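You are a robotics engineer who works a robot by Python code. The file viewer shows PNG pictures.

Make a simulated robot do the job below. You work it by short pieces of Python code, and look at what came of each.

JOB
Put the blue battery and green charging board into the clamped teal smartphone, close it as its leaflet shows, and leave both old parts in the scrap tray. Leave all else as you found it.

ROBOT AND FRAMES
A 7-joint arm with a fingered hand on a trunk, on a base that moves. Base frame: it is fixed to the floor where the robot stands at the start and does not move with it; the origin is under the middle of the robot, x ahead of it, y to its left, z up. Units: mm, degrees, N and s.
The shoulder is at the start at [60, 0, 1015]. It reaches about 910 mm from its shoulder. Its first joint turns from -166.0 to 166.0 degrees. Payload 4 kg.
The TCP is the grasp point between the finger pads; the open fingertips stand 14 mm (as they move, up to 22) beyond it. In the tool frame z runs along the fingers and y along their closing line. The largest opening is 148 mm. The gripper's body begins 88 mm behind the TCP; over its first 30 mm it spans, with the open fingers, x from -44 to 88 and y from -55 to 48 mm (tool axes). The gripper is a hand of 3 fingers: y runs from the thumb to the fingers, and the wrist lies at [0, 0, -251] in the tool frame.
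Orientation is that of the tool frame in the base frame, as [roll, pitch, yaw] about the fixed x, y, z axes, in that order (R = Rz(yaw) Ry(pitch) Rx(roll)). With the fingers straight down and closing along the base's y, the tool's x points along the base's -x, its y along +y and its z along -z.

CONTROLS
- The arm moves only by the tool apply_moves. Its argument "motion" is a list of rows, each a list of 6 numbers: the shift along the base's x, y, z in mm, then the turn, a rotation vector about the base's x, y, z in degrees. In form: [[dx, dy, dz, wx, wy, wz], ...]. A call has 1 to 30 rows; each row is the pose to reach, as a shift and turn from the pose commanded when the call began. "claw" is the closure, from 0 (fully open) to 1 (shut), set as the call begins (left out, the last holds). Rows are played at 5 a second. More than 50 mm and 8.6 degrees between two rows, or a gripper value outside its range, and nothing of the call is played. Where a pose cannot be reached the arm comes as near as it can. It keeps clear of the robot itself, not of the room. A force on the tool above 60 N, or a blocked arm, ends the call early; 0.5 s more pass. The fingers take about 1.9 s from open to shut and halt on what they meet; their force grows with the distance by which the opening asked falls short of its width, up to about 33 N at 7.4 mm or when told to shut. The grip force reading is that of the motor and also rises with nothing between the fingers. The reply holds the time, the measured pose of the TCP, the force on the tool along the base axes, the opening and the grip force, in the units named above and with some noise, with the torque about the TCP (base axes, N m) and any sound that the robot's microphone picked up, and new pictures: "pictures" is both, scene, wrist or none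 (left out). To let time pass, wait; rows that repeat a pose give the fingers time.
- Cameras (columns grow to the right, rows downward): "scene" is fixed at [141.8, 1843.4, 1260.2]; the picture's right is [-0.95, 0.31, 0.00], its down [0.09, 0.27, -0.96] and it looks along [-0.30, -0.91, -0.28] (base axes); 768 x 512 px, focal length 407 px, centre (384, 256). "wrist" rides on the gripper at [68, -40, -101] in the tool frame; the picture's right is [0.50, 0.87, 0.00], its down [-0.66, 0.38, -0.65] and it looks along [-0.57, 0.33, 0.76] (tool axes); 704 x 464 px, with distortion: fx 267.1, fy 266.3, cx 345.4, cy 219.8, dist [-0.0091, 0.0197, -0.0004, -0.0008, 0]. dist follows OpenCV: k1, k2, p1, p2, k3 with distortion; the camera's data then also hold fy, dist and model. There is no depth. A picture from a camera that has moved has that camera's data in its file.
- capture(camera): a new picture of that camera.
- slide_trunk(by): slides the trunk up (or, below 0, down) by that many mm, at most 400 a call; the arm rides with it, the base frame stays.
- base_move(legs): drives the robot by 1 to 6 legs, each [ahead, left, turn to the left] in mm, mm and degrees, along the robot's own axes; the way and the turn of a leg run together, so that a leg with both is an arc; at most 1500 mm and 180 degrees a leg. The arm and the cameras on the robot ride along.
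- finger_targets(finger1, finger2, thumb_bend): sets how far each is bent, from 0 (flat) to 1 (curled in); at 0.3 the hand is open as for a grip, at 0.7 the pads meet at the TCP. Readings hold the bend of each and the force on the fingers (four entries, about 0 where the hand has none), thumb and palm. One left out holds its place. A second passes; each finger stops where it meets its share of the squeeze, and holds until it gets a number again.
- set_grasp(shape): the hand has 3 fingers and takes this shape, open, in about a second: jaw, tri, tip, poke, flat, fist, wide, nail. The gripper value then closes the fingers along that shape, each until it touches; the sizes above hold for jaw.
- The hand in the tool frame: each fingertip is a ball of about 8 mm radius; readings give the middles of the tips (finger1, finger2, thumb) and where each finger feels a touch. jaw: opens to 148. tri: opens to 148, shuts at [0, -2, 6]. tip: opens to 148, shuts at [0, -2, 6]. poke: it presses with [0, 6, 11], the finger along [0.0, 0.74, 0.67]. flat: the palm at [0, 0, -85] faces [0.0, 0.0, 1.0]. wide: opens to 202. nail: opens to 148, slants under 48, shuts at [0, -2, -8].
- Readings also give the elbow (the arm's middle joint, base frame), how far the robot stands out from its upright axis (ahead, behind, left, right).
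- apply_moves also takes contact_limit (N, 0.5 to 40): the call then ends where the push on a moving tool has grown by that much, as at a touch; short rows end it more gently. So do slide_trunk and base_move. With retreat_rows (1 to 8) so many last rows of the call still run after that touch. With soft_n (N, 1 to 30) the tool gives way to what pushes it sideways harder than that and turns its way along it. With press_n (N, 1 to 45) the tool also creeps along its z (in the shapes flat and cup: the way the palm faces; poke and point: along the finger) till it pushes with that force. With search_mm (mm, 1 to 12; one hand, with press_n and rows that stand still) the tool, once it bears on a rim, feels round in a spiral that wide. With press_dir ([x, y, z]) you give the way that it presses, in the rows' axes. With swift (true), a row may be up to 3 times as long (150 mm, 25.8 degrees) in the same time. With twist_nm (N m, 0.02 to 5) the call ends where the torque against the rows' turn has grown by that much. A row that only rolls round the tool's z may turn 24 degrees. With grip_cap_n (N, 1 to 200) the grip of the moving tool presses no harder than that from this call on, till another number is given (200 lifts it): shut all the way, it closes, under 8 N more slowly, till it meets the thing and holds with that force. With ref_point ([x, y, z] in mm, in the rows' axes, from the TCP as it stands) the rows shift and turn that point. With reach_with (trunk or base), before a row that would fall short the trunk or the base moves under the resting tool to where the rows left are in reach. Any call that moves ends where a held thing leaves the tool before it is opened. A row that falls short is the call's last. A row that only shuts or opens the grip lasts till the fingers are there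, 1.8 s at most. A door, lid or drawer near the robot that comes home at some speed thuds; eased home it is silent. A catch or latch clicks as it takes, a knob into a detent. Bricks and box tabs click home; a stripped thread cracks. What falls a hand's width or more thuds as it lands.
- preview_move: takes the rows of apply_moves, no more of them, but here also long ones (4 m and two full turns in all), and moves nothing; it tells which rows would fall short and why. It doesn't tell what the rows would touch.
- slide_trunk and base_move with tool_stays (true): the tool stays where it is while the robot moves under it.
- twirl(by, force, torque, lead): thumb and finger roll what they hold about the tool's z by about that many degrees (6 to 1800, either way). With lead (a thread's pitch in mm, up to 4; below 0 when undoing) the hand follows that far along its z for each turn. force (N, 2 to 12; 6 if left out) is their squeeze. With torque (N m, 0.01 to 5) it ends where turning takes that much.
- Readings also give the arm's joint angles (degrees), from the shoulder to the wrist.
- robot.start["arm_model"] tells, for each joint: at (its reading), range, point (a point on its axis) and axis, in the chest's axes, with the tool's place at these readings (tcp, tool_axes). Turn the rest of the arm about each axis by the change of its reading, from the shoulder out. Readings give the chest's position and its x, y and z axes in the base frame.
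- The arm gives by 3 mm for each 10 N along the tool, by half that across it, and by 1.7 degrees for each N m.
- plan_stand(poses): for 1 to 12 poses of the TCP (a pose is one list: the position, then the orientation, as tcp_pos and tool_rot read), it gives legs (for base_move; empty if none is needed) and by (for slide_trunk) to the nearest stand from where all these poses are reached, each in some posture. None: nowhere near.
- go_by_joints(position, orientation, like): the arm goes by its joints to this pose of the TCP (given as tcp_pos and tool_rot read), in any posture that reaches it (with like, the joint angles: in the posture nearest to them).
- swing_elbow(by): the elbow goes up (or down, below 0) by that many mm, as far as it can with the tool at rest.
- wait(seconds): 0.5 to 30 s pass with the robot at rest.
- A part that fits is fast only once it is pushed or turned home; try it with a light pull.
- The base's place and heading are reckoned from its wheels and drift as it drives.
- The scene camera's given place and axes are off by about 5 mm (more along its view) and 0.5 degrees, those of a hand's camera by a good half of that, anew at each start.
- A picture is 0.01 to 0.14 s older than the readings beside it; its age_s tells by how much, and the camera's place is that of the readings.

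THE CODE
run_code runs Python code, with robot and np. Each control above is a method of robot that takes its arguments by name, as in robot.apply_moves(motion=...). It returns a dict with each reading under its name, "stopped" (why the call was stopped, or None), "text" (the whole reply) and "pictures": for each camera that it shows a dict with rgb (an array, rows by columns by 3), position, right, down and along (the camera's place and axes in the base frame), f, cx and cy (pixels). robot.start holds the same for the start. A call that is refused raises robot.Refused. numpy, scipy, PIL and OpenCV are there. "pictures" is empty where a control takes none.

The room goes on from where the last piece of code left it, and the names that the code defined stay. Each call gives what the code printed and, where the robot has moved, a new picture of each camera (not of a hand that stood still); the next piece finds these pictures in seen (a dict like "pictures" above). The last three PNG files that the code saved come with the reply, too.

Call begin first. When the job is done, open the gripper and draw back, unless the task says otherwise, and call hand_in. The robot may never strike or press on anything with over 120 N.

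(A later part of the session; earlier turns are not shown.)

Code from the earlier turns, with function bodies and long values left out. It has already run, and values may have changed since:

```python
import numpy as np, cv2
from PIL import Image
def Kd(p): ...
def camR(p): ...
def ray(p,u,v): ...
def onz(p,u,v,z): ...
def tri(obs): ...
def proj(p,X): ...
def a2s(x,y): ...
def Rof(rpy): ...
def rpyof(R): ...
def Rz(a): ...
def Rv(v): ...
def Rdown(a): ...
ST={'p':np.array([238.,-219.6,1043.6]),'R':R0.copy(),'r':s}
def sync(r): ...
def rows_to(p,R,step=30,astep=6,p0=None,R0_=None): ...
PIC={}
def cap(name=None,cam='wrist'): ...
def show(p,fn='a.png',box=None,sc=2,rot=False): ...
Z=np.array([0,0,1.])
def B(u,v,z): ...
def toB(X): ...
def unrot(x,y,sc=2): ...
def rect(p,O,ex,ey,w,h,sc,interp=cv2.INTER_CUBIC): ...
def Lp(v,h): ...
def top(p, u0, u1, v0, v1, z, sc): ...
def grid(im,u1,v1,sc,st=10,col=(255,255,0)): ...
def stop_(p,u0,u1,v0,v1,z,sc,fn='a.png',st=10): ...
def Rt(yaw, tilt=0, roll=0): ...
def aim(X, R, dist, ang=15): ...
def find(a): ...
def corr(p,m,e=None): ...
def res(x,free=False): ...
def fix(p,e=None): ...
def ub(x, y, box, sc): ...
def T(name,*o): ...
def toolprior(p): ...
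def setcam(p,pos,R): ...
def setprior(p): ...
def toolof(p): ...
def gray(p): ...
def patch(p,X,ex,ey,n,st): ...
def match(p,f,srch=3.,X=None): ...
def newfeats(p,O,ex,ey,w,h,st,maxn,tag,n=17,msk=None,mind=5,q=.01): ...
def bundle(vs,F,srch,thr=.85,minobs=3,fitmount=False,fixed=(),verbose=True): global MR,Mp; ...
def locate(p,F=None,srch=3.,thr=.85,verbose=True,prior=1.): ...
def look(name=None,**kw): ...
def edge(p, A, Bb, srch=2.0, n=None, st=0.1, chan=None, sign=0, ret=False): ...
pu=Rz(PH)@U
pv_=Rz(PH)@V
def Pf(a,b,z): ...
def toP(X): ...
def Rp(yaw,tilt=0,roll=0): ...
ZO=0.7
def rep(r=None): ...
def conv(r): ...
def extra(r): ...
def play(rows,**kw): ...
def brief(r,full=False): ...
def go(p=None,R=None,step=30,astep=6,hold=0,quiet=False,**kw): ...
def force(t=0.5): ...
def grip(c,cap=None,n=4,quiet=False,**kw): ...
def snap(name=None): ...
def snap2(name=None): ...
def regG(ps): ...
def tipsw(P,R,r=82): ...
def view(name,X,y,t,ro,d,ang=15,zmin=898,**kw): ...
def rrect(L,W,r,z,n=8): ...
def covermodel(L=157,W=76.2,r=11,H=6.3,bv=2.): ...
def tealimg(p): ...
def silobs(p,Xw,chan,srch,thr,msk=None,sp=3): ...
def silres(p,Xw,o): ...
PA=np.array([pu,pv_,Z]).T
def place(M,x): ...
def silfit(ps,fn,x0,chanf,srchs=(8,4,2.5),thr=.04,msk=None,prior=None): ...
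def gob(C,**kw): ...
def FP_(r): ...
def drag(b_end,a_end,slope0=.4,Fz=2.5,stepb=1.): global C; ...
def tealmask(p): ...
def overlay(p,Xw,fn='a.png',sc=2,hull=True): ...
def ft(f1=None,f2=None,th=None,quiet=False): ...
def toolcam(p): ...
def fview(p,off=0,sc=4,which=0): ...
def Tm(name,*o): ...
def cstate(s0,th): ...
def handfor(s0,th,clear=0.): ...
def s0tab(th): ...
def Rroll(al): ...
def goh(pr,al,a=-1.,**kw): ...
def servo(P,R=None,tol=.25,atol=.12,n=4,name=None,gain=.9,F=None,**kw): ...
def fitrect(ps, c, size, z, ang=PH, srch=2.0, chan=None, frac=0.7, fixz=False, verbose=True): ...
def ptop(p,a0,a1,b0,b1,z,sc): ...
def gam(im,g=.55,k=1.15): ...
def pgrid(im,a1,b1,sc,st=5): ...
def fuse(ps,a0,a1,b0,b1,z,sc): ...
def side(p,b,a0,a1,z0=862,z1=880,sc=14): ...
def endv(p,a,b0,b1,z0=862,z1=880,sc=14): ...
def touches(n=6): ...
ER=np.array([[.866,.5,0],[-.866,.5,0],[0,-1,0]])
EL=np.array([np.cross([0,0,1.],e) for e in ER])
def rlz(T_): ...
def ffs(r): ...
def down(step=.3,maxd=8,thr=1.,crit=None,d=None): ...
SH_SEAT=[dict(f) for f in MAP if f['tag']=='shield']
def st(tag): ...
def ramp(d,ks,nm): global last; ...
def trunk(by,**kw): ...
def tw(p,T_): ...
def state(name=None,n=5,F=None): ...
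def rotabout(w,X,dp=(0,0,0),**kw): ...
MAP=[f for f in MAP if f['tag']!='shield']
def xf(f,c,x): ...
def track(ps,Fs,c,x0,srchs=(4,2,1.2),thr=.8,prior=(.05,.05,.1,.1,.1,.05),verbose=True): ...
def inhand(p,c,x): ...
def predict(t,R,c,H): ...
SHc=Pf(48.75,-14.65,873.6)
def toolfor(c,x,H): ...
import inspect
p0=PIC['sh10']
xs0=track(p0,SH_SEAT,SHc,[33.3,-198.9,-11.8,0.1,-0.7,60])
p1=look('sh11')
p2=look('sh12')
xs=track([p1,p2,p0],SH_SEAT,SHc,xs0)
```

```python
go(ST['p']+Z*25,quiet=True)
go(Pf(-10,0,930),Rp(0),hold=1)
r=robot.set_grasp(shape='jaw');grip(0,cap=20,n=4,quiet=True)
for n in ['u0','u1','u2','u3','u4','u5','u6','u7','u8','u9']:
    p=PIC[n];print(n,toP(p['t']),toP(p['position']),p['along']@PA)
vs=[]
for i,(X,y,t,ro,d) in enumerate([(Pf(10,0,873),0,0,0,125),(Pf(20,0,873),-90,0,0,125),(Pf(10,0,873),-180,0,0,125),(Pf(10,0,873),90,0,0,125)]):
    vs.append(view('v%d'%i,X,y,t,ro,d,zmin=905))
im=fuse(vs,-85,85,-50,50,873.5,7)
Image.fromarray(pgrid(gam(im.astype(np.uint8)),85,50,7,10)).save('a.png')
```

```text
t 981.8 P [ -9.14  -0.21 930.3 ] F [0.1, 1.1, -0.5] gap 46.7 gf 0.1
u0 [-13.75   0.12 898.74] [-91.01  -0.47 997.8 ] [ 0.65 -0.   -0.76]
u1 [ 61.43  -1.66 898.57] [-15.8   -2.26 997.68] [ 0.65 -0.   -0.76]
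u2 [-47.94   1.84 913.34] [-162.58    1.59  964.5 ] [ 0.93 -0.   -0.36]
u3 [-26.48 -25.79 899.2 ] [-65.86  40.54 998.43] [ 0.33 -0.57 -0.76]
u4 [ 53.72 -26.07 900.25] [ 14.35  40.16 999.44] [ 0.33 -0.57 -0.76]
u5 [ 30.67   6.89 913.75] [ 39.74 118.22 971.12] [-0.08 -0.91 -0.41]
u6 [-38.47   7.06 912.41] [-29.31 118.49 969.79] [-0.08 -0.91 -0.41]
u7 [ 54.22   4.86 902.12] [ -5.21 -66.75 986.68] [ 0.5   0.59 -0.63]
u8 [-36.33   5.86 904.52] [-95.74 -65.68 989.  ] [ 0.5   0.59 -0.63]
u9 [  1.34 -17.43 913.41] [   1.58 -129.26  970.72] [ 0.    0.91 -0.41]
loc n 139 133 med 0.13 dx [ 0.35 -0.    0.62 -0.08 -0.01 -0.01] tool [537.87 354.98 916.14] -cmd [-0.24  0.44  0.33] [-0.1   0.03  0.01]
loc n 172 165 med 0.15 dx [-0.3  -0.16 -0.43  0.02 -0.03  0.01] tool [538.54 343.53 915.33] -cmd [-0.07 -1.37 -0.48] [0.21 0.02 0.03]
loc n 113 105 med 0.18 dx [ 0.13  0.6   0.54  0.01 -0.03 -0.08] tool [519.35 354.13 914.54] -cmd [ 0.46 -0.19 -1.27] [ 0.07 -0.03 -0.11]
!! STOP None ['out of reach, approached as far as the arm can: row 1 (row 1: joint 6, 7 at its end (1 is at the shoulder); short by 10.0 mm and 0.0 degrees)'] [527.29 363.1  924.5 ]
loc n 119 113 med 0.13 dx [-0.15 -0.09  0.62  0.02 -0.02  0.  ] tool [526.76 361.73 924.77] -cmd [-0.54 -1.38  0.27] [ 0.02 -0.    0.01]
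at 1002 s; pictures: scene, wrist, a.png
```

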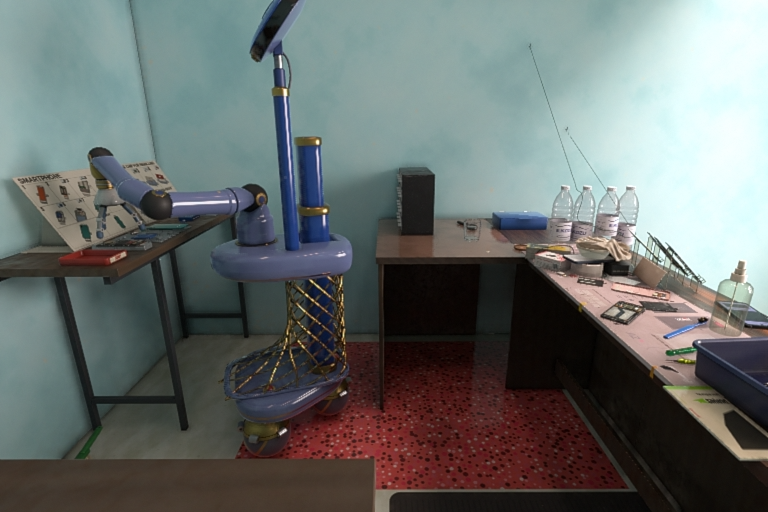

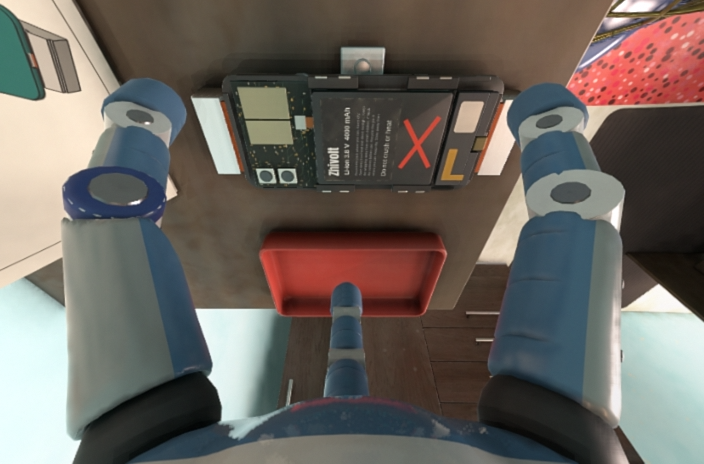

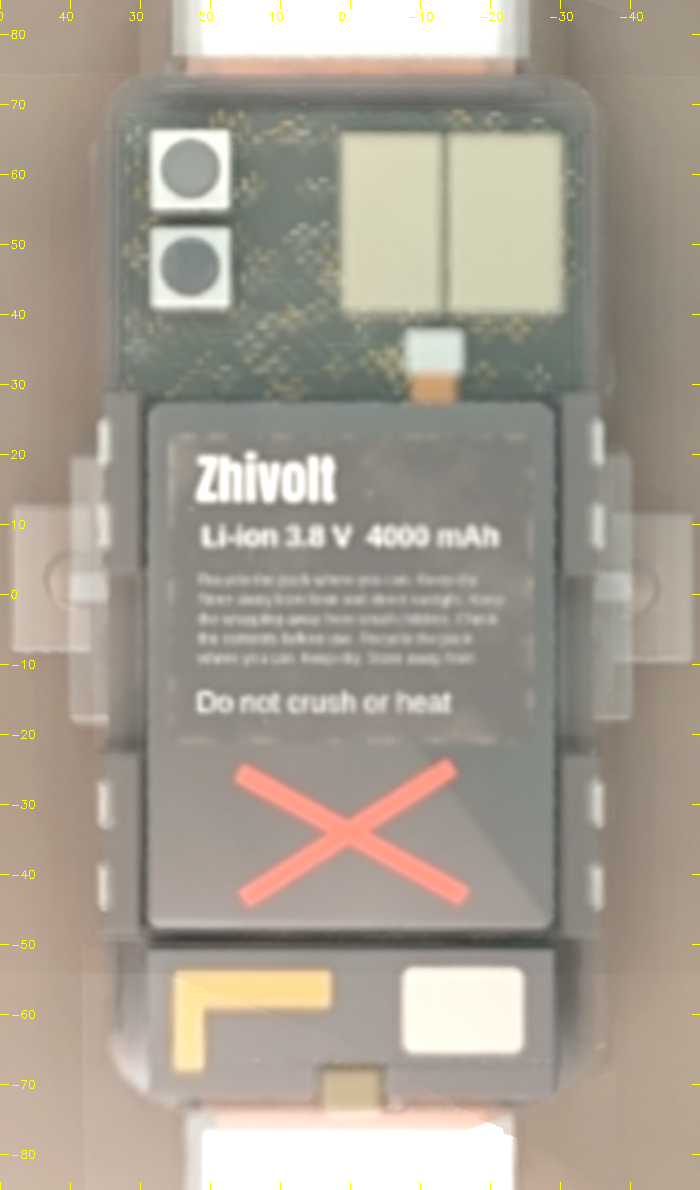

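```python
print(ST['r'].keys());print(ST['r'].get('joints'),ST['r'].get('elbow'))
for y in (-235,-180,-120,-60,0):
    r=go(Pf(0,0,930),Rp(y),quiet=True,hold=1);print(y,[v for k,v in r.items() if 'joint' in k or 'elbow' in k])
    if r['stopped']: break
ims=[side(PIC['u5'],29,-55,45,sc=10),side(PIC['u6'],29,-80,20,sc=10),side(PIC['u9'],-29,-55,45,sc=10),side(PIC['v1'],29,-55,45,sc=10),side(PIC['v3'],-29,-55,45,sc=10)]
Image.fromarray(np.vstack(ims)).save('a.png')
```

```text
dict_keys(['stopped', 'text', 'time_s', 'tcp_pos', 'tool_rot', 'contact_force', 'mean force', 'wrist_torque', 'finger_gap', 'grip_force', 'shape', 'bend', 'finger forces', 'fingertips', 'joint angles', 'elbow', 'trunk travel left (down, up)', 'robot x, y, heading', 'stands out', 'chest position', 'chest axes', 'pictures', 'raw', '_c'])
None [422.6, 393.7, 1037.9]
-235 [[-42.7, 72.6, -100.5, 95.1, 71.8, 98.3, 138.4], [392.4, 407.4, 1121.1], [30.0, -350.0]]
-180 [[-43.5, 66.8, -95.1, 94.8, 66.4, 92.5, 85.8], [382.4, 404.3, 1149.9], [90.0, -290.0]]
-120 [[-43.7, 59.7, -88.4, 94.7, 60.0, 86.2, 29.0], [368.7, 393.5, 1182.8], [150.0, -230.0]]
-60 [[-42.4, 51.3, -79.5, 94.6, 51.6, 79.1, -26.0], [353.9, 372.5, 1219.2], [210.0, -170.0]]
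0 [[-39.0, 42.9, -68.8, 94.4, 41.7, 72.7, -79.5], [341.7, 343.6, 1251.5], [270.0, -110.0]]
at 1014 s; pictures: scene, wrist, a.png
```

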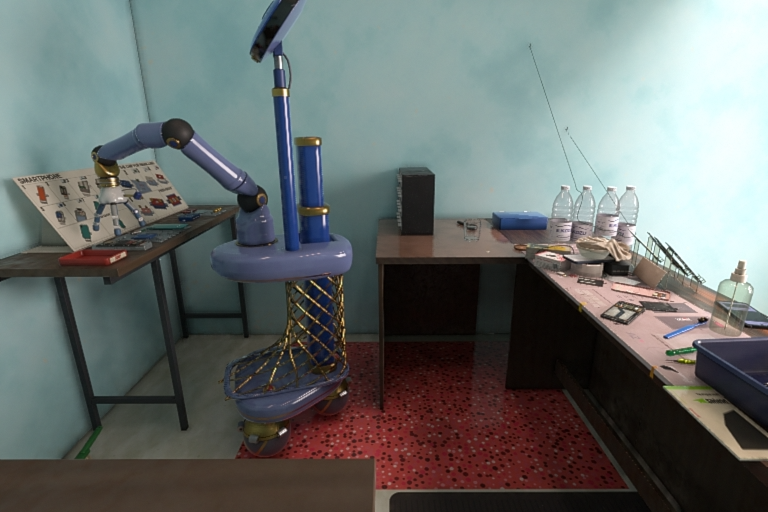

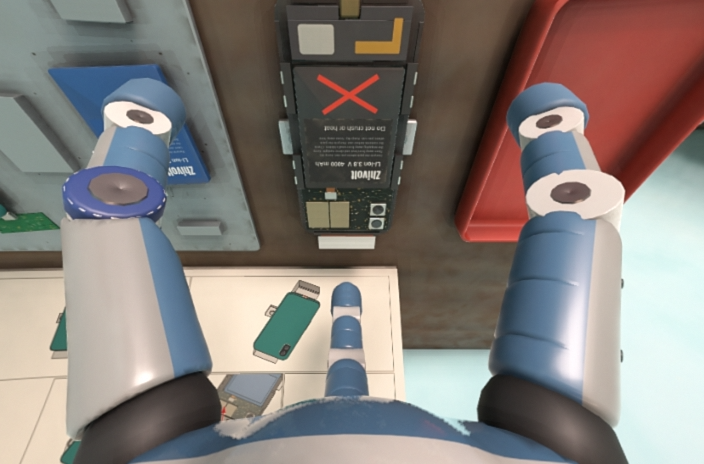

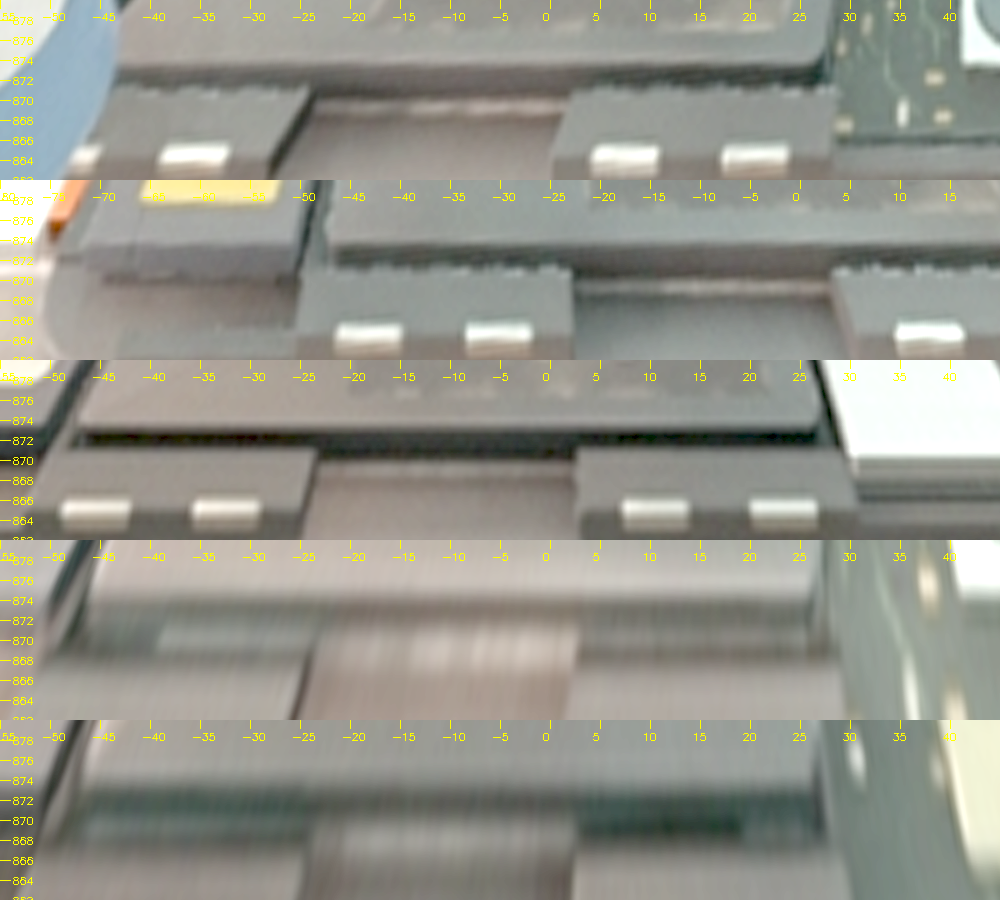

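```python
go(Pf(10,0,935),Rp(0),quiet=True)
ims=[]
for b in (0.2,0.4,0.5,0.55,0.6):
    r=ft(b,0.2,b,quiet=True);r=force(.5)[1];print(b,r['bend'],rlz(np.array(r['fingertips'])).round(1).tolist())
    if b in(.5,.6): ims.append(cap()['rgb'])
robot.set_grasp(shape='nail')
for c in (0.45,0.5,0.53,0.56,0.59,0.62,0.65,0.68):
    r=grip(c,n=4,quiet=True);r=force(.5)[1];print('nail',c,r['bend'],rlz(np.array(r['fingertips'])).round(1).tolist())
    if c in(.56,.62): ims.append(cap()['rgb'])
Image.fromarray(np.vstack([np.hstack(ims[:2]),np.hstack(ims[2:])])).save('a.png')
```

```text
0.2 [0.21, 0.2, 0.1] [[93.8, 0.7, 0.9], [93.9, 0.0, -1.0], [94.3, 0.5, -0.1]]
0.4 [0.38, 0.2, 0.24] [[65.5, 0.4, 6.9], [93.9, 0.0, -1.0], [83.9, -0.1, 4.4]]
0.5 [0.5, 0.2, 0.4] [[45.4, 0.7, 5.8], [93.9, 0.0, -1.0], [51.2, 0.4, 8.0]]
0.55 [0.55, 0.2, 0.55] [[37.2, -0.1, 6.1], [93.9, 0.0, -1.0], [35.1, -0.2, 5.9]]
0.6 [0.6, 0.2, 0.6] [[26.1, 0.0, 5.5], [93.9, 0.0, -1.0], [25.7, -0.2, 5.5]]
nail 0.45 [0.48, 0.48, 0.48] [[48.8, -0.2, 6.0], [47.9, 0.4, 6.3], [49.4, -0.6, 6.2]]
nail 0.5 [0.5, 0.5, 0.5] [[45.5, 0.5, 6.4], [44.6, -1.5, 6.2], [44.9, 0.1, 6.3]]
nail 0.53 [0.52, 0.52, 0.5] [[42.2, -0.0, 4.9], [41.9, 0.3, 4.8], [43.3, -0.1, 4.7]]
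nail 0.56 [0.53, 0.53, 0.48] [[40.4, -0.4, 1.7], [40.9, 0.3, 2.0], [40.1, -0.1, 1.8]]
nail 0.59 [0.55, 0.55, 0.46] [[38.9, 0.4, -1.3], [38.8, 0.4, -0.1], [37.0, 0.0, -1.2]]
nail 0.62 [0.57, 0.57, 0.46] [[36.3, 0.1, -3.2], [35.4, 0.2, -2.9], [36.3, 0.6, -2.8]]
nail 0.65 [0.59, 0.59, 0.43] [[33.5, -0.0, -5.5], [34.3, -0.2, -5.7], [33.7, -0.4, -5.9]]
nail 0.68 [0.61, 0.61, 0.5] [[31.4, -0.9, -8.4], [31.0, -0.8, -8.4], [31.3, -0.1, -7.9]]
at 1038 s; pictures: scene, wrist, a.png
```

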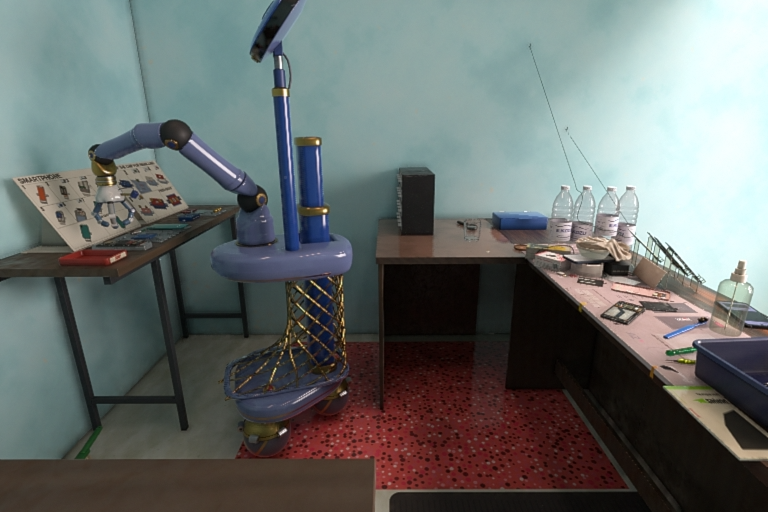

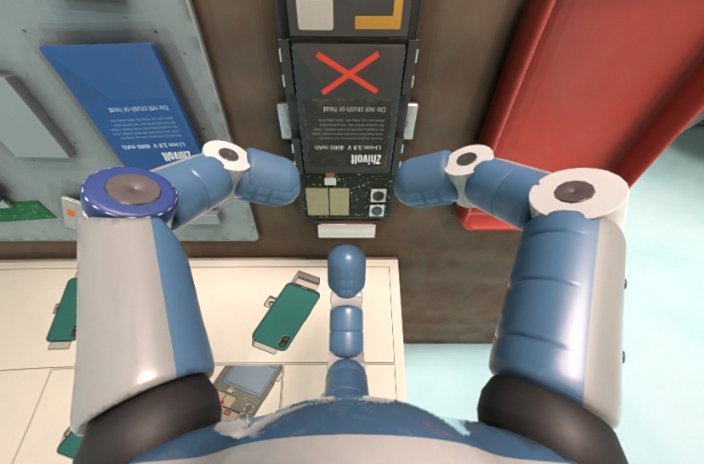

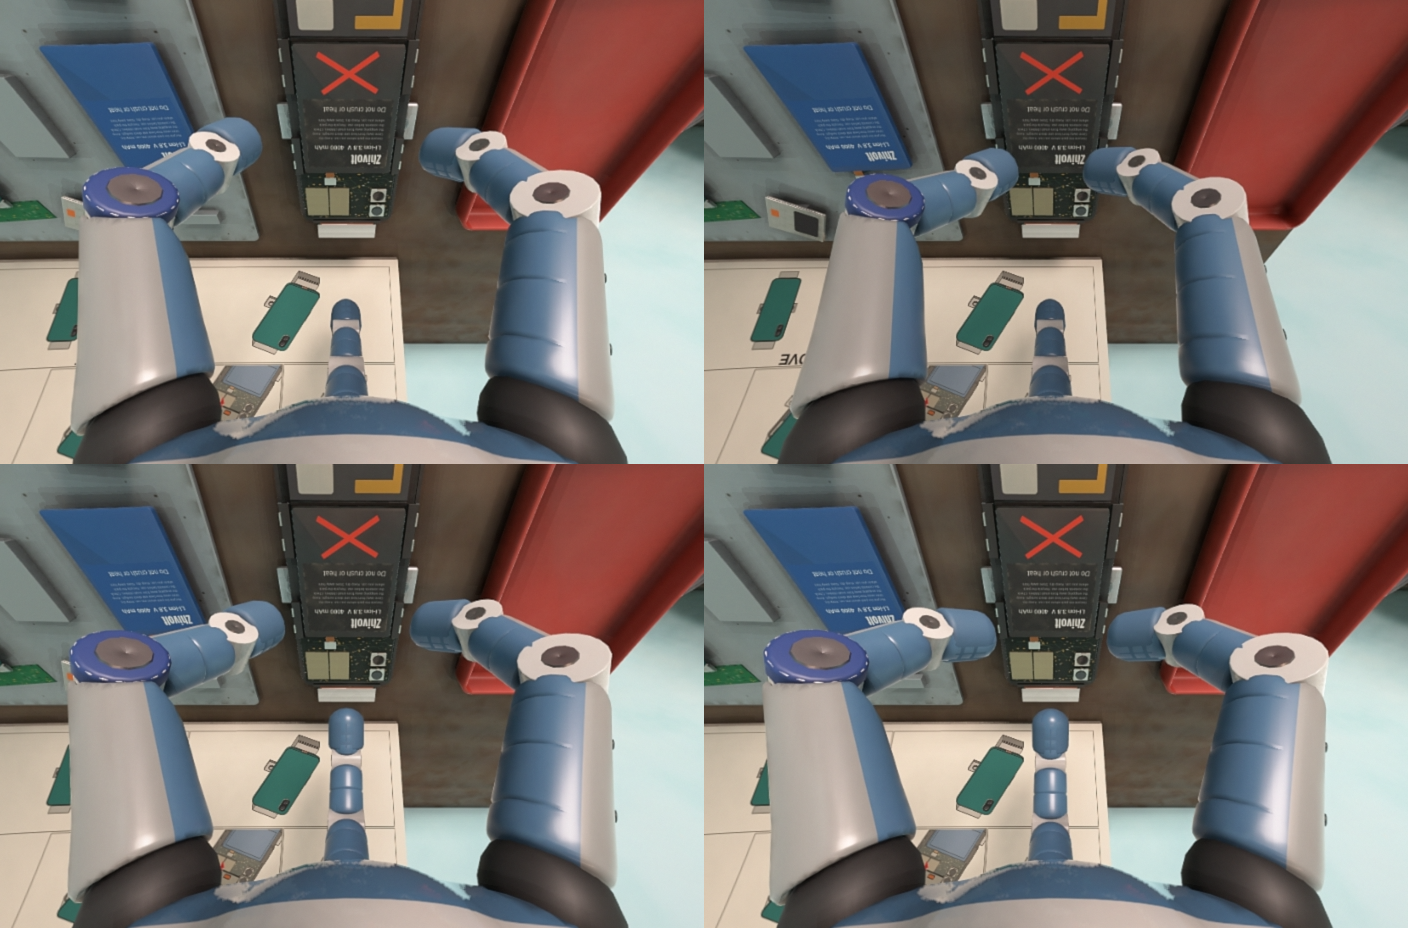

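```python
US=[PIC[n] for n in ['u0','u1','u3','u4','u7','u8','v0','v1','v2','v3']]
xb=fitrect(US,toB(Pf(-9.9,-.2,873.7))[:2],(74.8,58),873.7,srch=1.2)
print('old batt P',toP(B(xb[0],xb[1],xb[5])),xb[2:5])
from collections import Counter
print(Counter(f['tag'] for f in MAP))
OB_SEAT=[f for f in MAP if f['tag']=='oldbatt'];OBc=Pf(-9.9,-.2,873.7)
print(np.array([toP(f['X']) for f in OB_SEAT])[:,2].round(2))
robot.set_grasp(shape='jaw');grip(0.3,cap=4,n=6,quiet=True)
ft(.505,.2,.523,quiet=True);r=force(1)[1];print(r['bend'],rlz(np.array(r['fingertips'])).round(1).tolist())
go(Pf(10.6,-.2,897),Rp(0),hold=2)
servo(Pf(10.6,-.2,893),Rp(0),tol=.5)
state('ob0')
```

```text
rect [508.43 354.11  75.03  57.92   0.49 873.59] n 31 med 0.08
old batt P [-10.07  -0.15 873.59] [75.03 57.92  0.49]
Counter({'mat': 86, 'oldbatt': 46, 'frame': 32, 'main': 30, 'batt': 29, 'leaf': 26, 'spk': 10, 'jaw': 4})
[873.49 873.7  873.68 873.7  873.67 873.76 873.68 873.66 873.77 873.63 873.65 873.74 873.67 873.62 873.76 873.64 873.72 873.66 873.65 873.6  873.62
 873.66 873.66 873.66 873.65 873.79 873.63 873.8  873.78 873.74 873.72 873.79 873.75 873.7  873.75 873.7  873.67 873.74 873.63 873.75 873.71 873.82
 873.72 873.79 873.68 873.79]
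[0.5, 0.36, 0.52] [[45.3, 0.3, 6.0], [71.9, -0.4, 4.1], [41.4, 0.2, 5.4]]
t 1044.9 P [  9.33  -1.2  896.2 ] F [0.05, -0.33, -0.24] gap 60.2 gf 0.0
servo 4 err [-0.31 -0.13 -0.01] [ 0.21 -0.01  0.05] nin 165
tool [ 10.91  -0.07 893.  ] rot [-0.15  0.12 -0.18] nin 165 F(f1,f2,th | a,b,z) [ 0.    0.04  0.   -0.07 -0.11  0.07] gap 59.3
   f1 tip rlz [45.31  0.28  6.  ] tipP [-11.47  39.31 886.16] touchP [nan nan nan]
   f2 tip rlz [95.   -0.34 -0.3 ] tipP [105.91   0.2  892.58] touchP [nan nan nan]
   th tip rlz [40.2  0.2  5.8] tipP [ -9.4  -34.79 886.63] touchP [nan nan nan]
at 1054 s; pictures: scene, wrist
```

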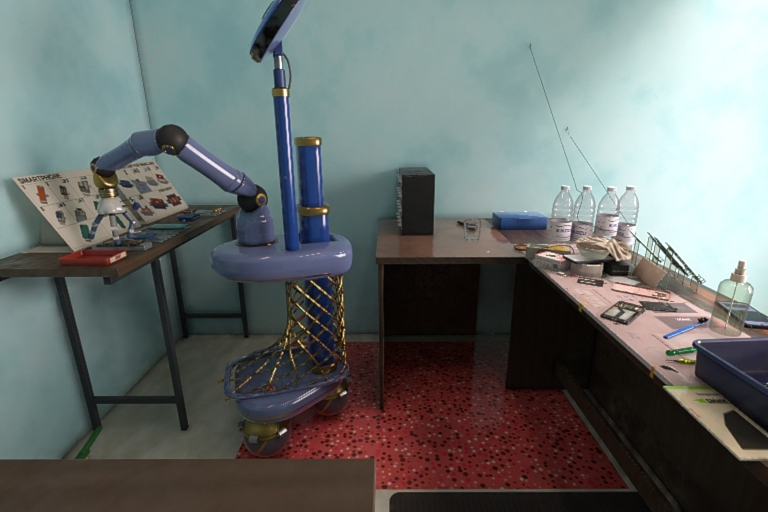

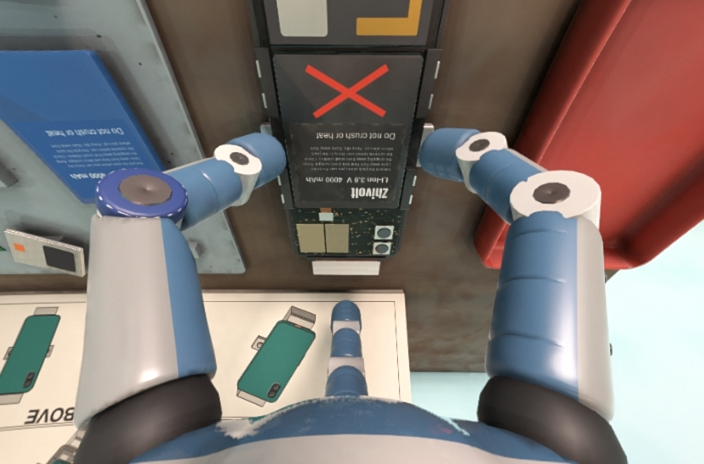

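```python
ft(.508,.2,.505,quiet=True);force(1.5)
go(ST['p']-Z*7,hold=2,quiet=True)
state()
r=down(.5,7,.6)
state('ob1');print(toP(ST['p']))
```

```text
tool [ 11.15   0.22 885.66] rot [-0.15  0.11 -0.19] nin 159 F(f1,f2,th | a,b,z) [ 0.    0.04  0.04  0.06  0.01 -0.1 ] gap 60.9
   f1 tip rlz [45.31  0.28  6.  ] tipP [-11.22  39.6  878.82] touchP [nan nan nan]
   f2 tip rlz [95.   -0.34 -0.3 ] tipP [106.15   0.48 885.25] touchP [nan nan nan]
   th tip rlz [42.2 -0.6  4.6] tipP [ -9.46 -36.62 880.5 ] touchP [nan nan nan]
tool [ 10.57  -0.23 882.94] rot [-0.13  0.12 -0.21] nin 157 F(f1,f2,th | a,b,z) [0.7  0.06 0.08 0.08 0.28 0.73] gap 60.4
   f1 tip rlz [44.98  0.1   5.64] tipP [-11.78  38.78 876.47] touchP [-11.91  35.71 869.32]
   f2 tip rlz [95.   -0.34 -0.3 ] tipP [105.57  -0.01 882.51] touchP [nan nan nan]
   th tip rlz [42.2 -0.6  4.6] tipP [-10.06 -37.07 877.76] touchP [nan nan nan]
[ 10.84   0.59 882.21]
at 1069 s; pictures: scene, wrist
```

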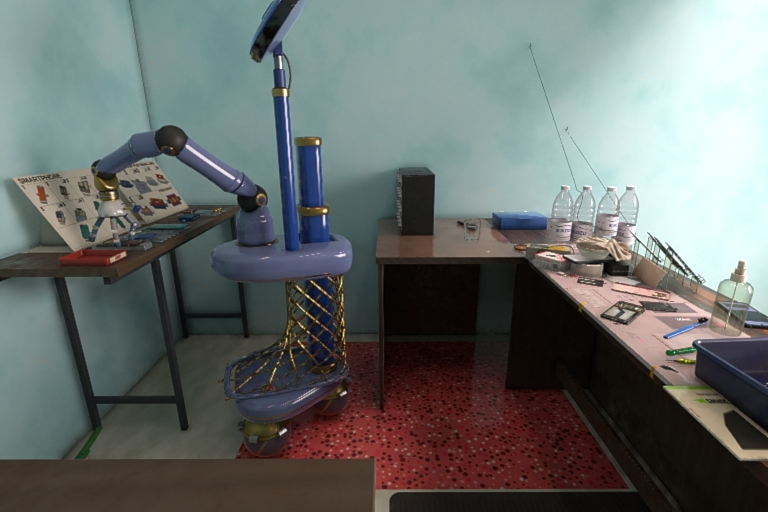

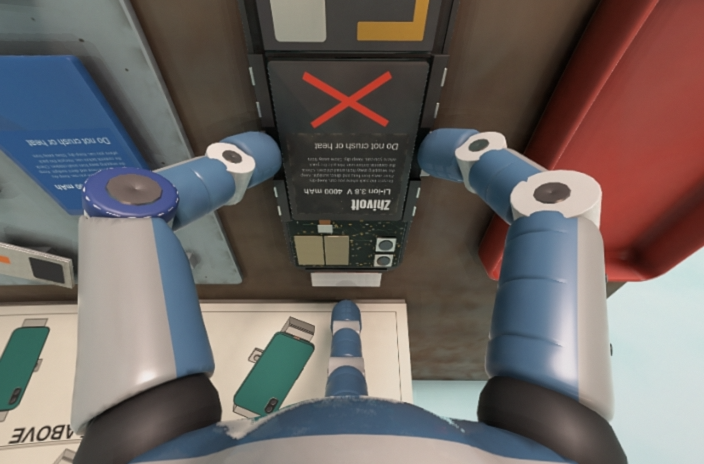

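```python
def qs(n=3):
    T_,Tp,Fq=touches(n);return Fq
grip_kw=dict()
r=play([[0]*6],grip_cap_n=6)
ft(.6,None,.6,quiet=True);force(1.5)
state('ob2')
```

```text
tool [ 10.32  -0.81 883.99] rot [-0.18  0.21 -0.21] nin 161 F(f1,f2,th | a,b,z) [ 2.86  0.04  4.02 -0.08 -0.77  3.15] gap 58.6
   f1 tip rlz [44.62  0.68  6.3 ] tipP [-11.36  38.17 876.86] touchP [-12.72  35.5  869.27]
   f2 tip rlz [93.47 -0.3   0.4 ] tipP [103.79  -0.64 882.72] touchP [nan nan nan]
   th tip rlz [41.3  0.   6.7] tipP [-10.39 -36.58 876.78] touchP [-13.37 -35.43 869.44]
at 1075 s; pictures: scene, wrist
```

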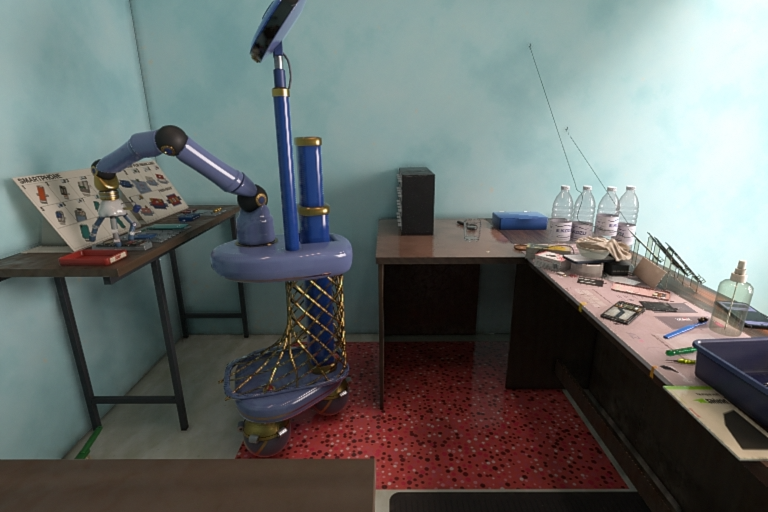

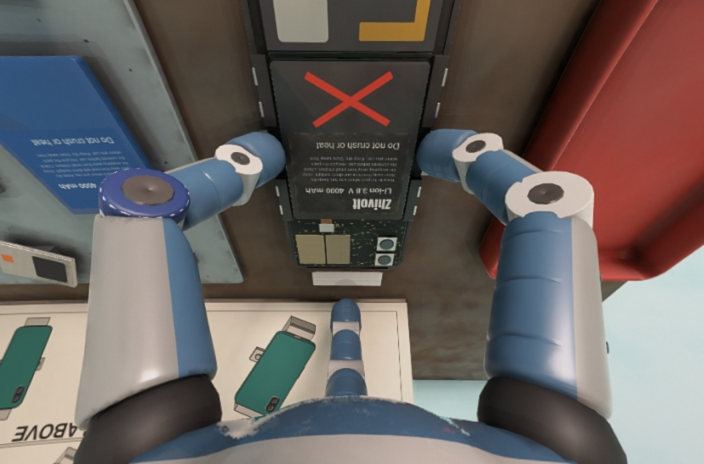

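```python
ft(.49,None,.49,quiet=True);force(1)
go(ST['p']+Z*9,hold=1,quiet=True)
print(ER,EL)
def corner(i,r,th=3.,zb=6.,sg=None):
    # leading (lowest) nail corner in tool frame for side pair f1/thumb
    c=ER[i]*(r-9.2*np.sin(np.radians(th)))+np.array([0,0,zb+9.2*np.cos(np.radians(th))])
    cs=[c+EL[i]*4*s for s in(1,-1)]
    return cs
R=Rp(0,-15)
for i in(0,2): print([ (R@c)@PA for c in corner(i,36.3)])
cs=[min(corner(i,36.3),key=lambda c:(R@c)[2]) for i in(0,2)]
mid=(cs[0]+cs[1])/2
T0=Pf(-11,-.2,871.9+ZO)-R@mid;print(toP(T0))
go(T0+Z*10,R,hold=1)
ft(.5,.25,.5,quiet=True);force(1)
servo(T0+Z*3,R,tol=.4)
state('ob3')
```

```text
[[ 0.87  0.5   0.  ]
 [-0.87  0.5   0.  ]
 [ 0.   -1.    0.  ]] [[-0.5   0.87  0.  ]
 [-0.5  -0.87  0.  ]
 [ 1.    0.   -0.  ]]
[array([-10.02,  33.02, -18.41]), array([-16.71,  29.02, -20.2 ])]
[array([-16.71, -29.02, -20.2 ]), array([-10.02, -33.02, -18.41])]
[  5.71  -0.2  892.8 ]
t 1079.2 P [  6.2   -1.93 902.4 ] F [-0.3, 0.5, 0.2] gap 63.9 gf 0.1
servo 4 err [ 0.46 -0.42 -0.34] [ 0.3   0.31 -0.01] nin 169
tool [  5.26   0.2  896.15] rot [-0.04 -0.05  0.04] nin 170 F(f1,f2,th | a,b,z) [0.06 0.02 0.04 0.06 0.02 0.04] gap 62.4
   f1 tip rlz [45.51  0.63  5.4 ] tipP [-14.74  39.87 884.17] touchP [nan nan nan]
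   f2 tip rlz [88.2  -0.57  3.3 ] tipP [ 91.21   0.89 915.54] touchP [nan nan nan]
   th tip rlz [43.6  0.2  5.3] tipP [-14.53 -37.51 884.73] touchP [nan nan nan]
at 1090 s; pictures: scene, wrist
```

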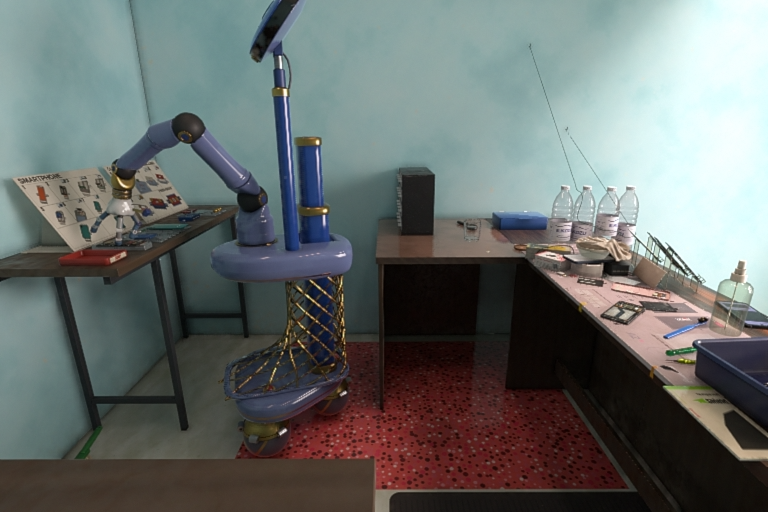

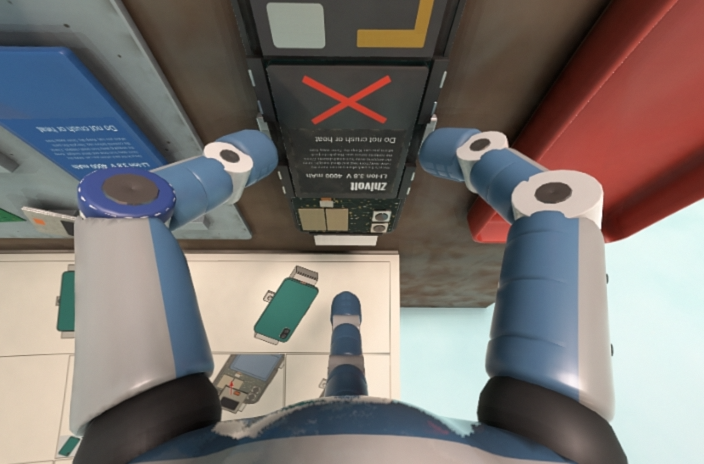

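```python
servo(T0,R,tol=.45,n=3)
ft(.62,None,.62,quiet=True);force(2)
state('ob4')
```

```text
servo 3 err [ 0.7   0.05 -0.68] [ 0.31  0.3  -0.  ] nin 161
tool [  4.4   -1.34 893.93] rot [0.09 0.15 0.13] nin 163 F(f1,f2,th | a,b,z) [ 4.02  0.02  5.7  -1.72 -3.25  0.87] gap 45.4
   f1 tip rlz [36.3   0.87  7.4 ] tipP [-10.5   30.45 881.39] touchP [-11.45  28.73 873.18]
   f2 tip rlz [88.2  -0.57  3.3 ] tipP [ 90.38  -0.55 913.18] touchP [nan nan nan]
   th tip rlz [32.3  0.6  7.9] tipP [ -9.57 -29.09 881.34] touchP [-12.33 -28.9  872.47]
at 1100 s; pictures: scene, wrist
```

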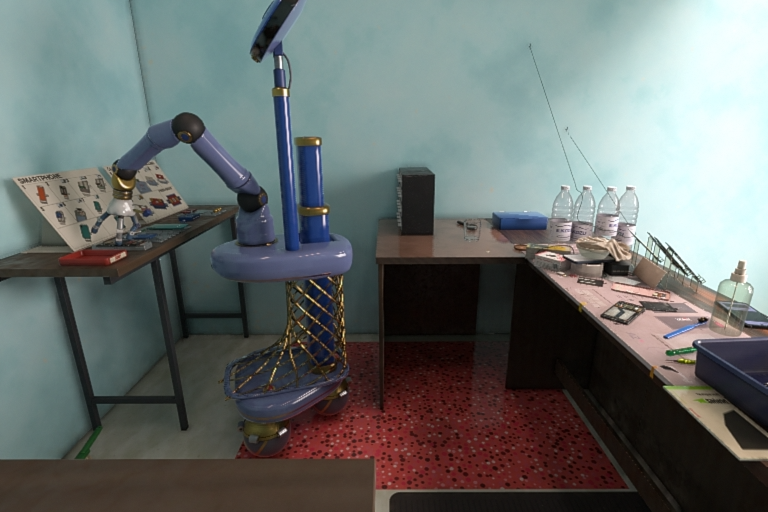

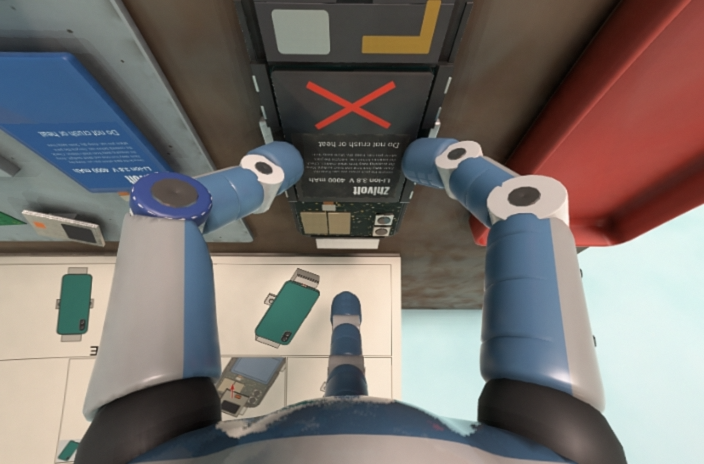

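```python
P0=ST['p'].copy()
for k in np.arange(.5,3.6,.5):
    r=go(P0+Z*k,hold=2,quiet=True);print(k,FP_(r).round(2),ffs(r),rlz(np.array(r['fingertips']))[[0,2]].round(1).tolist(),toP(r['tcp_pos'])[2].round(1))
    if ffs(r).max()<.5: break
state('ob5')
```

```text
0.5 [-1.67 -3.1   0.77] [4.1 0.  5.7] [[36.3, 0.9, 7.4], [32.3, 0.6, 7.9]] 894.1
1.0 [-1.69 -2.38 -0.73] [3.  0.  4.7] [[37.0, 1.5, 7.5], [32.3, 0.6, 7.9]] 893.5
1.5 [-1.66 -2.31 -0.49] [3.1 0.  4.7] [[37.0, 1.5, 7.5], [31.3, 0.2, 7.5]] 893.6
2.0 [-1.98 -2.62 -1.02] [2.4 0.1 5.1] [[37.0, 1.5, 7.5], [32.1, 0.0, 7.1]] 893.8
!! STOP stopped in row 3: the held thing left the tool; the commanded pose is now the measured one [] [523.91 353.89 895.6 ]
2.5 [-1.07 -0.22 -0.58] [1.6 0.  0.1] [[35.9, 0.2, 8.4], [22.9, -0.2, 6.1]] 895.6
3.0 [0.26 1.35 0.  ] [0.7 0.  0. ] [[35.1, 0.5, 8.0], [22.9, -0.2, 6.1]] 896.1
3.5 [ 0.05  0.2  -0.23] [0. 0. 0.] [[33.6, 0.7, 6.6], [22.9, -0.2, 6.1]] 897.4
tool [  5.05   0.62 896.9 ] rot [ 0.08 -0.11  0.03] nin 169 F(f1,f2,th | a,b,z) [0.02 0.02 0.04 0.04 0.02 0.02] gap 34.2
   f1 tip rlz [33.64  0.67  6.6 ] tipP [ -8.88  30.03 885.39] touchP [nan nan nan]
   f2 tip rlz [88.2  -0.57  3.3 ] tipP [ 91.     1.31 916.29] touchP [nan nan nan]
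   th tip rlz [22.9 -0.2  6.1] tipP [ -4.21 -19.36 887.45] touchP [nan nan nan]
at 1108 s; pictures: scene, wrist
```

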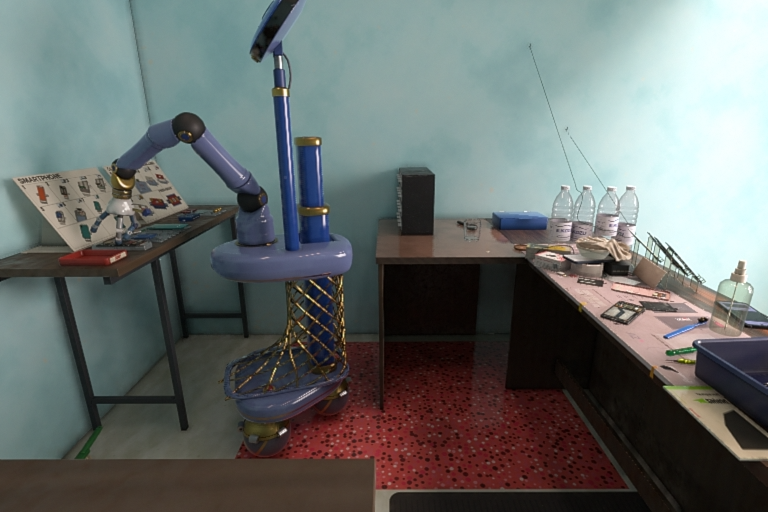

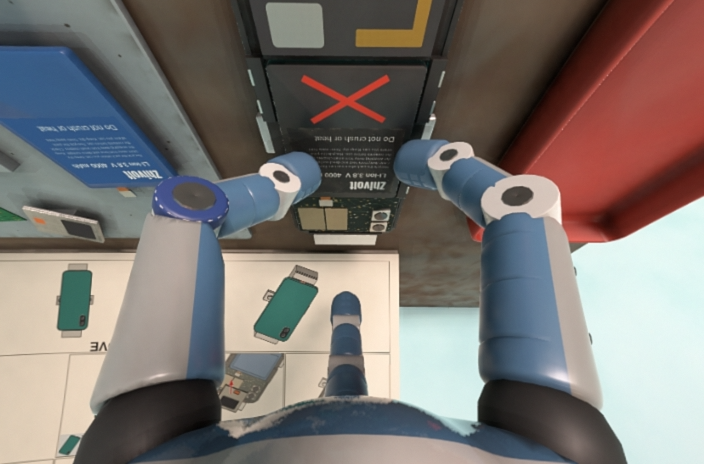

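```python
go(ST['p']+Z*15,quiet=True)
robot.set_grasp(shape='nail');grip(.57,cap=20,n=8,quiet=True);r=force(1)[1];print(rlz(np.array(r['fingertips'])).round(1).tolist())
R=Rp(0,-6)
cs=[min(corner(i,38.2,16,-.9),key=lambda c:(R@c)@pu) for i in(0,2)]
mid=(cs[0]+cs[1])/2
T0=Pf(-9,-.15,871.7+ZO)-R@mid;print(toP(T0),[(R@c)@PA for c in cs])
go(T0+Z*10,R,hold=1)
servo(T0+Z*6,R,tol=.4)
state('ob6')
r=down(.5,7,.8)
state('ob7')
```

```text
[[39.7, 0.3, 1.0], [39.3, -1.0, 1.8], [40.1, 0.5, 0.8]]
[ 11.35  -0.15 882.53] [array([-20.35,  28.89, -10.13]), array([-20.35, -28.89, -10.13])]
t 1115.3 P [ 10.24  -0.15 892.6 ] F [0.2, -0.5, 0.2] gap 63.0 gf 0.1
servo 4 err [-0.04 -0.01  0.35] [-0.12  0.17  0.03] nin 146
tool [ 11.38  -0.15 888.18] rot [ 0.13 -0.33 -0.15] nin 147 F(f1,f2,th | a,b,z) [ 0.04  0.04  0.04  0.04 -0.02  0.02] gap 63.0
   f1 tip rlz [39.67  0.31  1.  ] tipP [ -7.94  34.38 884.45] touchP [nan nan nan]
   f2 tip rlz [39.35 -0.95  1.8 ] tipP [ 50.7    0.78 889.92] touchP [nan nan nan]
   th tip rlz [40.1  0.5  0.8] tipP [ -8.91 -34.61 884.41] touchP [nan nan nan]
tool [ 10.88  -0.64 882.81] rot [ 0.11 -0.26 -0.14] nin 148 F(f1,f2,th | a,b,z) [0.8  0.02 1.1  0.22 0.23 1.9 ] gap 63.0
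   f1 tip rlz [39.73  0.02  0.7 ] tipP [ -8.76  33.79 879.36] touchP [ -9.73  29.24 872.01]
   f2 tip rlz [39.35 -0.95  1.8 ] tipP [ 50.2    0.29 884.51] touchP [nan nan nan]
   th tip rlz [39.94  0.48  0.94] tipP [ -9.3  -34.98 878.95] touchP [-12.57 -33.42 870.49]
at 1135 s; pictures: scene, wrist
```

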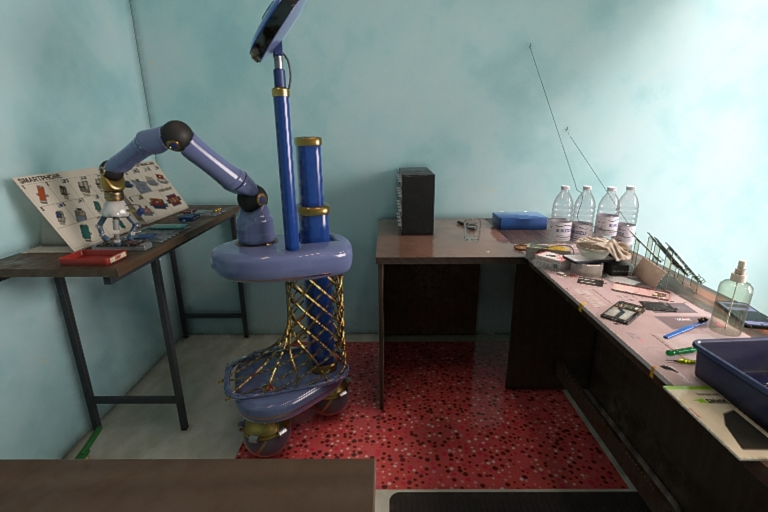

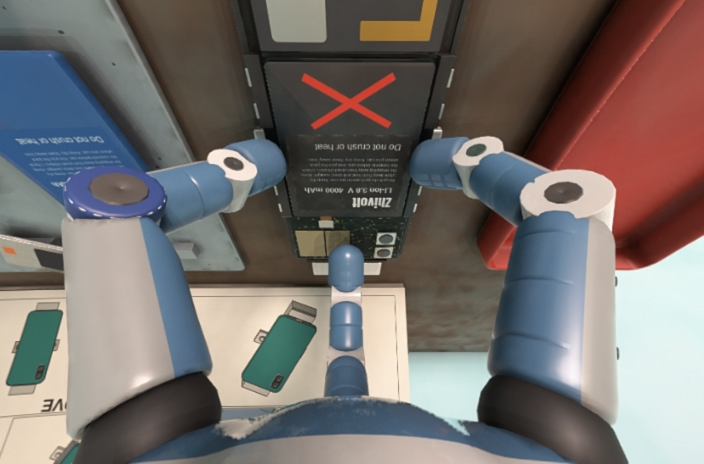

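```python
r=grip(.74,cap=6,n=14)
state('ob8')
```

```text
!! STOP stopped in row 7: the held thing left the tool; the commanded pose is now the measured one [] [528.23 357.92 881.4 ]
 F [-0.09, 2.15, 0.85] T [0.01, -0.02, -0.08] gap 48.5 gf 6.3 ff [4.2, 0.1, 0.1, 0.0, 0.0, 0.0] tips [[29.9, 18.0, -2.0], [-24.6, 13.7, -6.3], [-0.1, -31.3, -4.8]] {'touch': [[29.8, 13.1, 6.2], None, None], 'stopped in row 7': 'the held thing left the tool; the commanded pose is now the measured one'}
tool [ 10.32   1.21 882.01] rot [ 0.   -0.21  0.02] nin 128 F(f1,f2,th | a,b,z) [ 0.04  0.02  0.02 -0.2  -0.21  0.28] gap 38.0
   f1 tip rlz [26.42 -0.24 -7.6 ] tipP [ -3.81  23.98 887.47] touchP [nan nan nan]
   f2 tip rlz [27.45 -0.55 -9.9 ] tipP [ 36.55   1.7  894.11] touchP [nan nan nan]
   th tip rlz [26.8 -0.4 -8. ] tipP [ -3.54 -22.19 887.82] touchP [nan nan nan]
at 1140 s; pictures: scene, wrist
```

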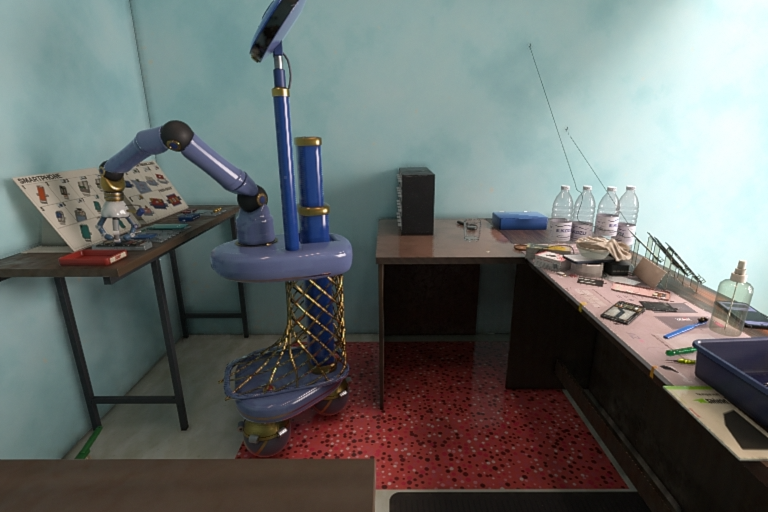

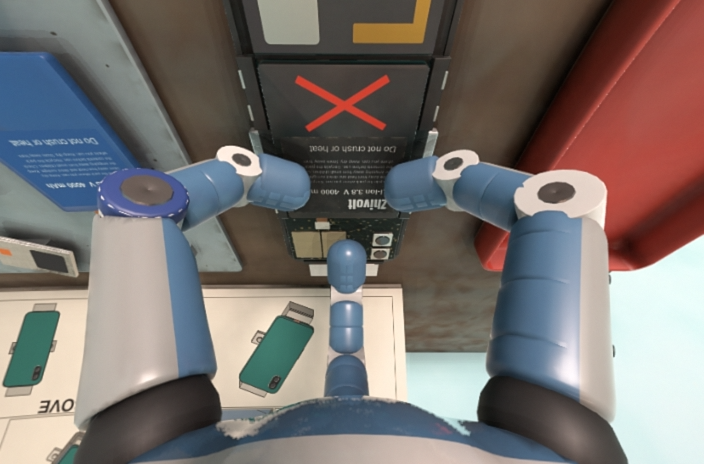

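```python
go(ST['p']+Z*20,quiet=True)
robot.set_grasp(shape='jaw');grip(.5,cap=33,n=8,quiet=True);r=force(1)[1];print(rlz(np.array(r['fingertips'])).round(1).tolist())
R=Rp(0,12,-10)
cs=corner(1,45,3,6.1);print([(R@c)@PA for c in cs])
c2=min(cs,key=lambda c:(R@c)@pv_)
T0=Pf(-10,31,871.4+ZO)-R@c2;print(toP(T0))
for i in(0,2): print([toP(T0+R@c) for c in corner(i,45,3,6.1)])
go(T0+Z*15,R,hold=1)
servo(T0+Z*4,R,tol=.4)
state('ob9')
r=down(.5,5,.5)
state('ob10')
```

```text
[[44.6, -0.7, 5.6], [44.2, 0.2, 5.9], [45.0, 0.0, 5.5]]
[array([ 40.37,  -8.14, -23.15]), array([ 40.37,  -0.26, -24.54])]
[-50.37  39.14 895.25]
[array([-71.93,  77.16, 877.33]), array([-78.7 ,  73.47, 879.44])]
[array([-78.71,   1.48, 892.14]), array([-71.93,  -2.71, 891.41])]
t 1147.1 P [-49.5   35.81 910.29] F [-0.4, 0.4, 0.6] gap 74.1 gf 0.0
servo 3 err [-0.13 -0.25  0.22] [-0.    0.05  0.  ] nin 95
tool [-50.24  39.39 898.99] rot [ 0.11 -0.34  0.01] nin 97 F(f1,f2,th | a,b,z) [ 0.02  0.04  0.06 -0.15 -0.1   0.05] gap 74.1
   f1 tip rlz [44.62 -0.71  5.6 ] tipP [-73.82  76.98 890.93] touchP [nan nan nan]
   f2 tip rlz [44.2   0.23  5.9 ] tipP [ -8.21  36.56 883.64] touchP [nan nan nan]
   th tip rlz [45.   0.   5.5] tipP [-73.4    0.89 904.35] touchP [nan nan nan]
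tool [-50.03  38.93 894.77] rot [ 0.12 -0.37  0.02] nin 93 F(f1,f2,th | a,b,z) [ 0.02  0.04  0.04 -0.09 -0.08 -0.12] gap 74.1
   f1 tip rlz [44.62 -0.71  5.6 ] tipP [-73.61  76.51 886.7 ] touchP [nan nan nan]
   f2 tip rlz [44.2   0.23  5.9 ] tipP [ -8.    36.1  879.43] touchP [nan nan nan]
   th tip rlz [45.   0.   5.5] tipP [-73.19   0.42 900.11] touchP [nan nan nan]
at 1164 s; pictures: scene, wrist
```

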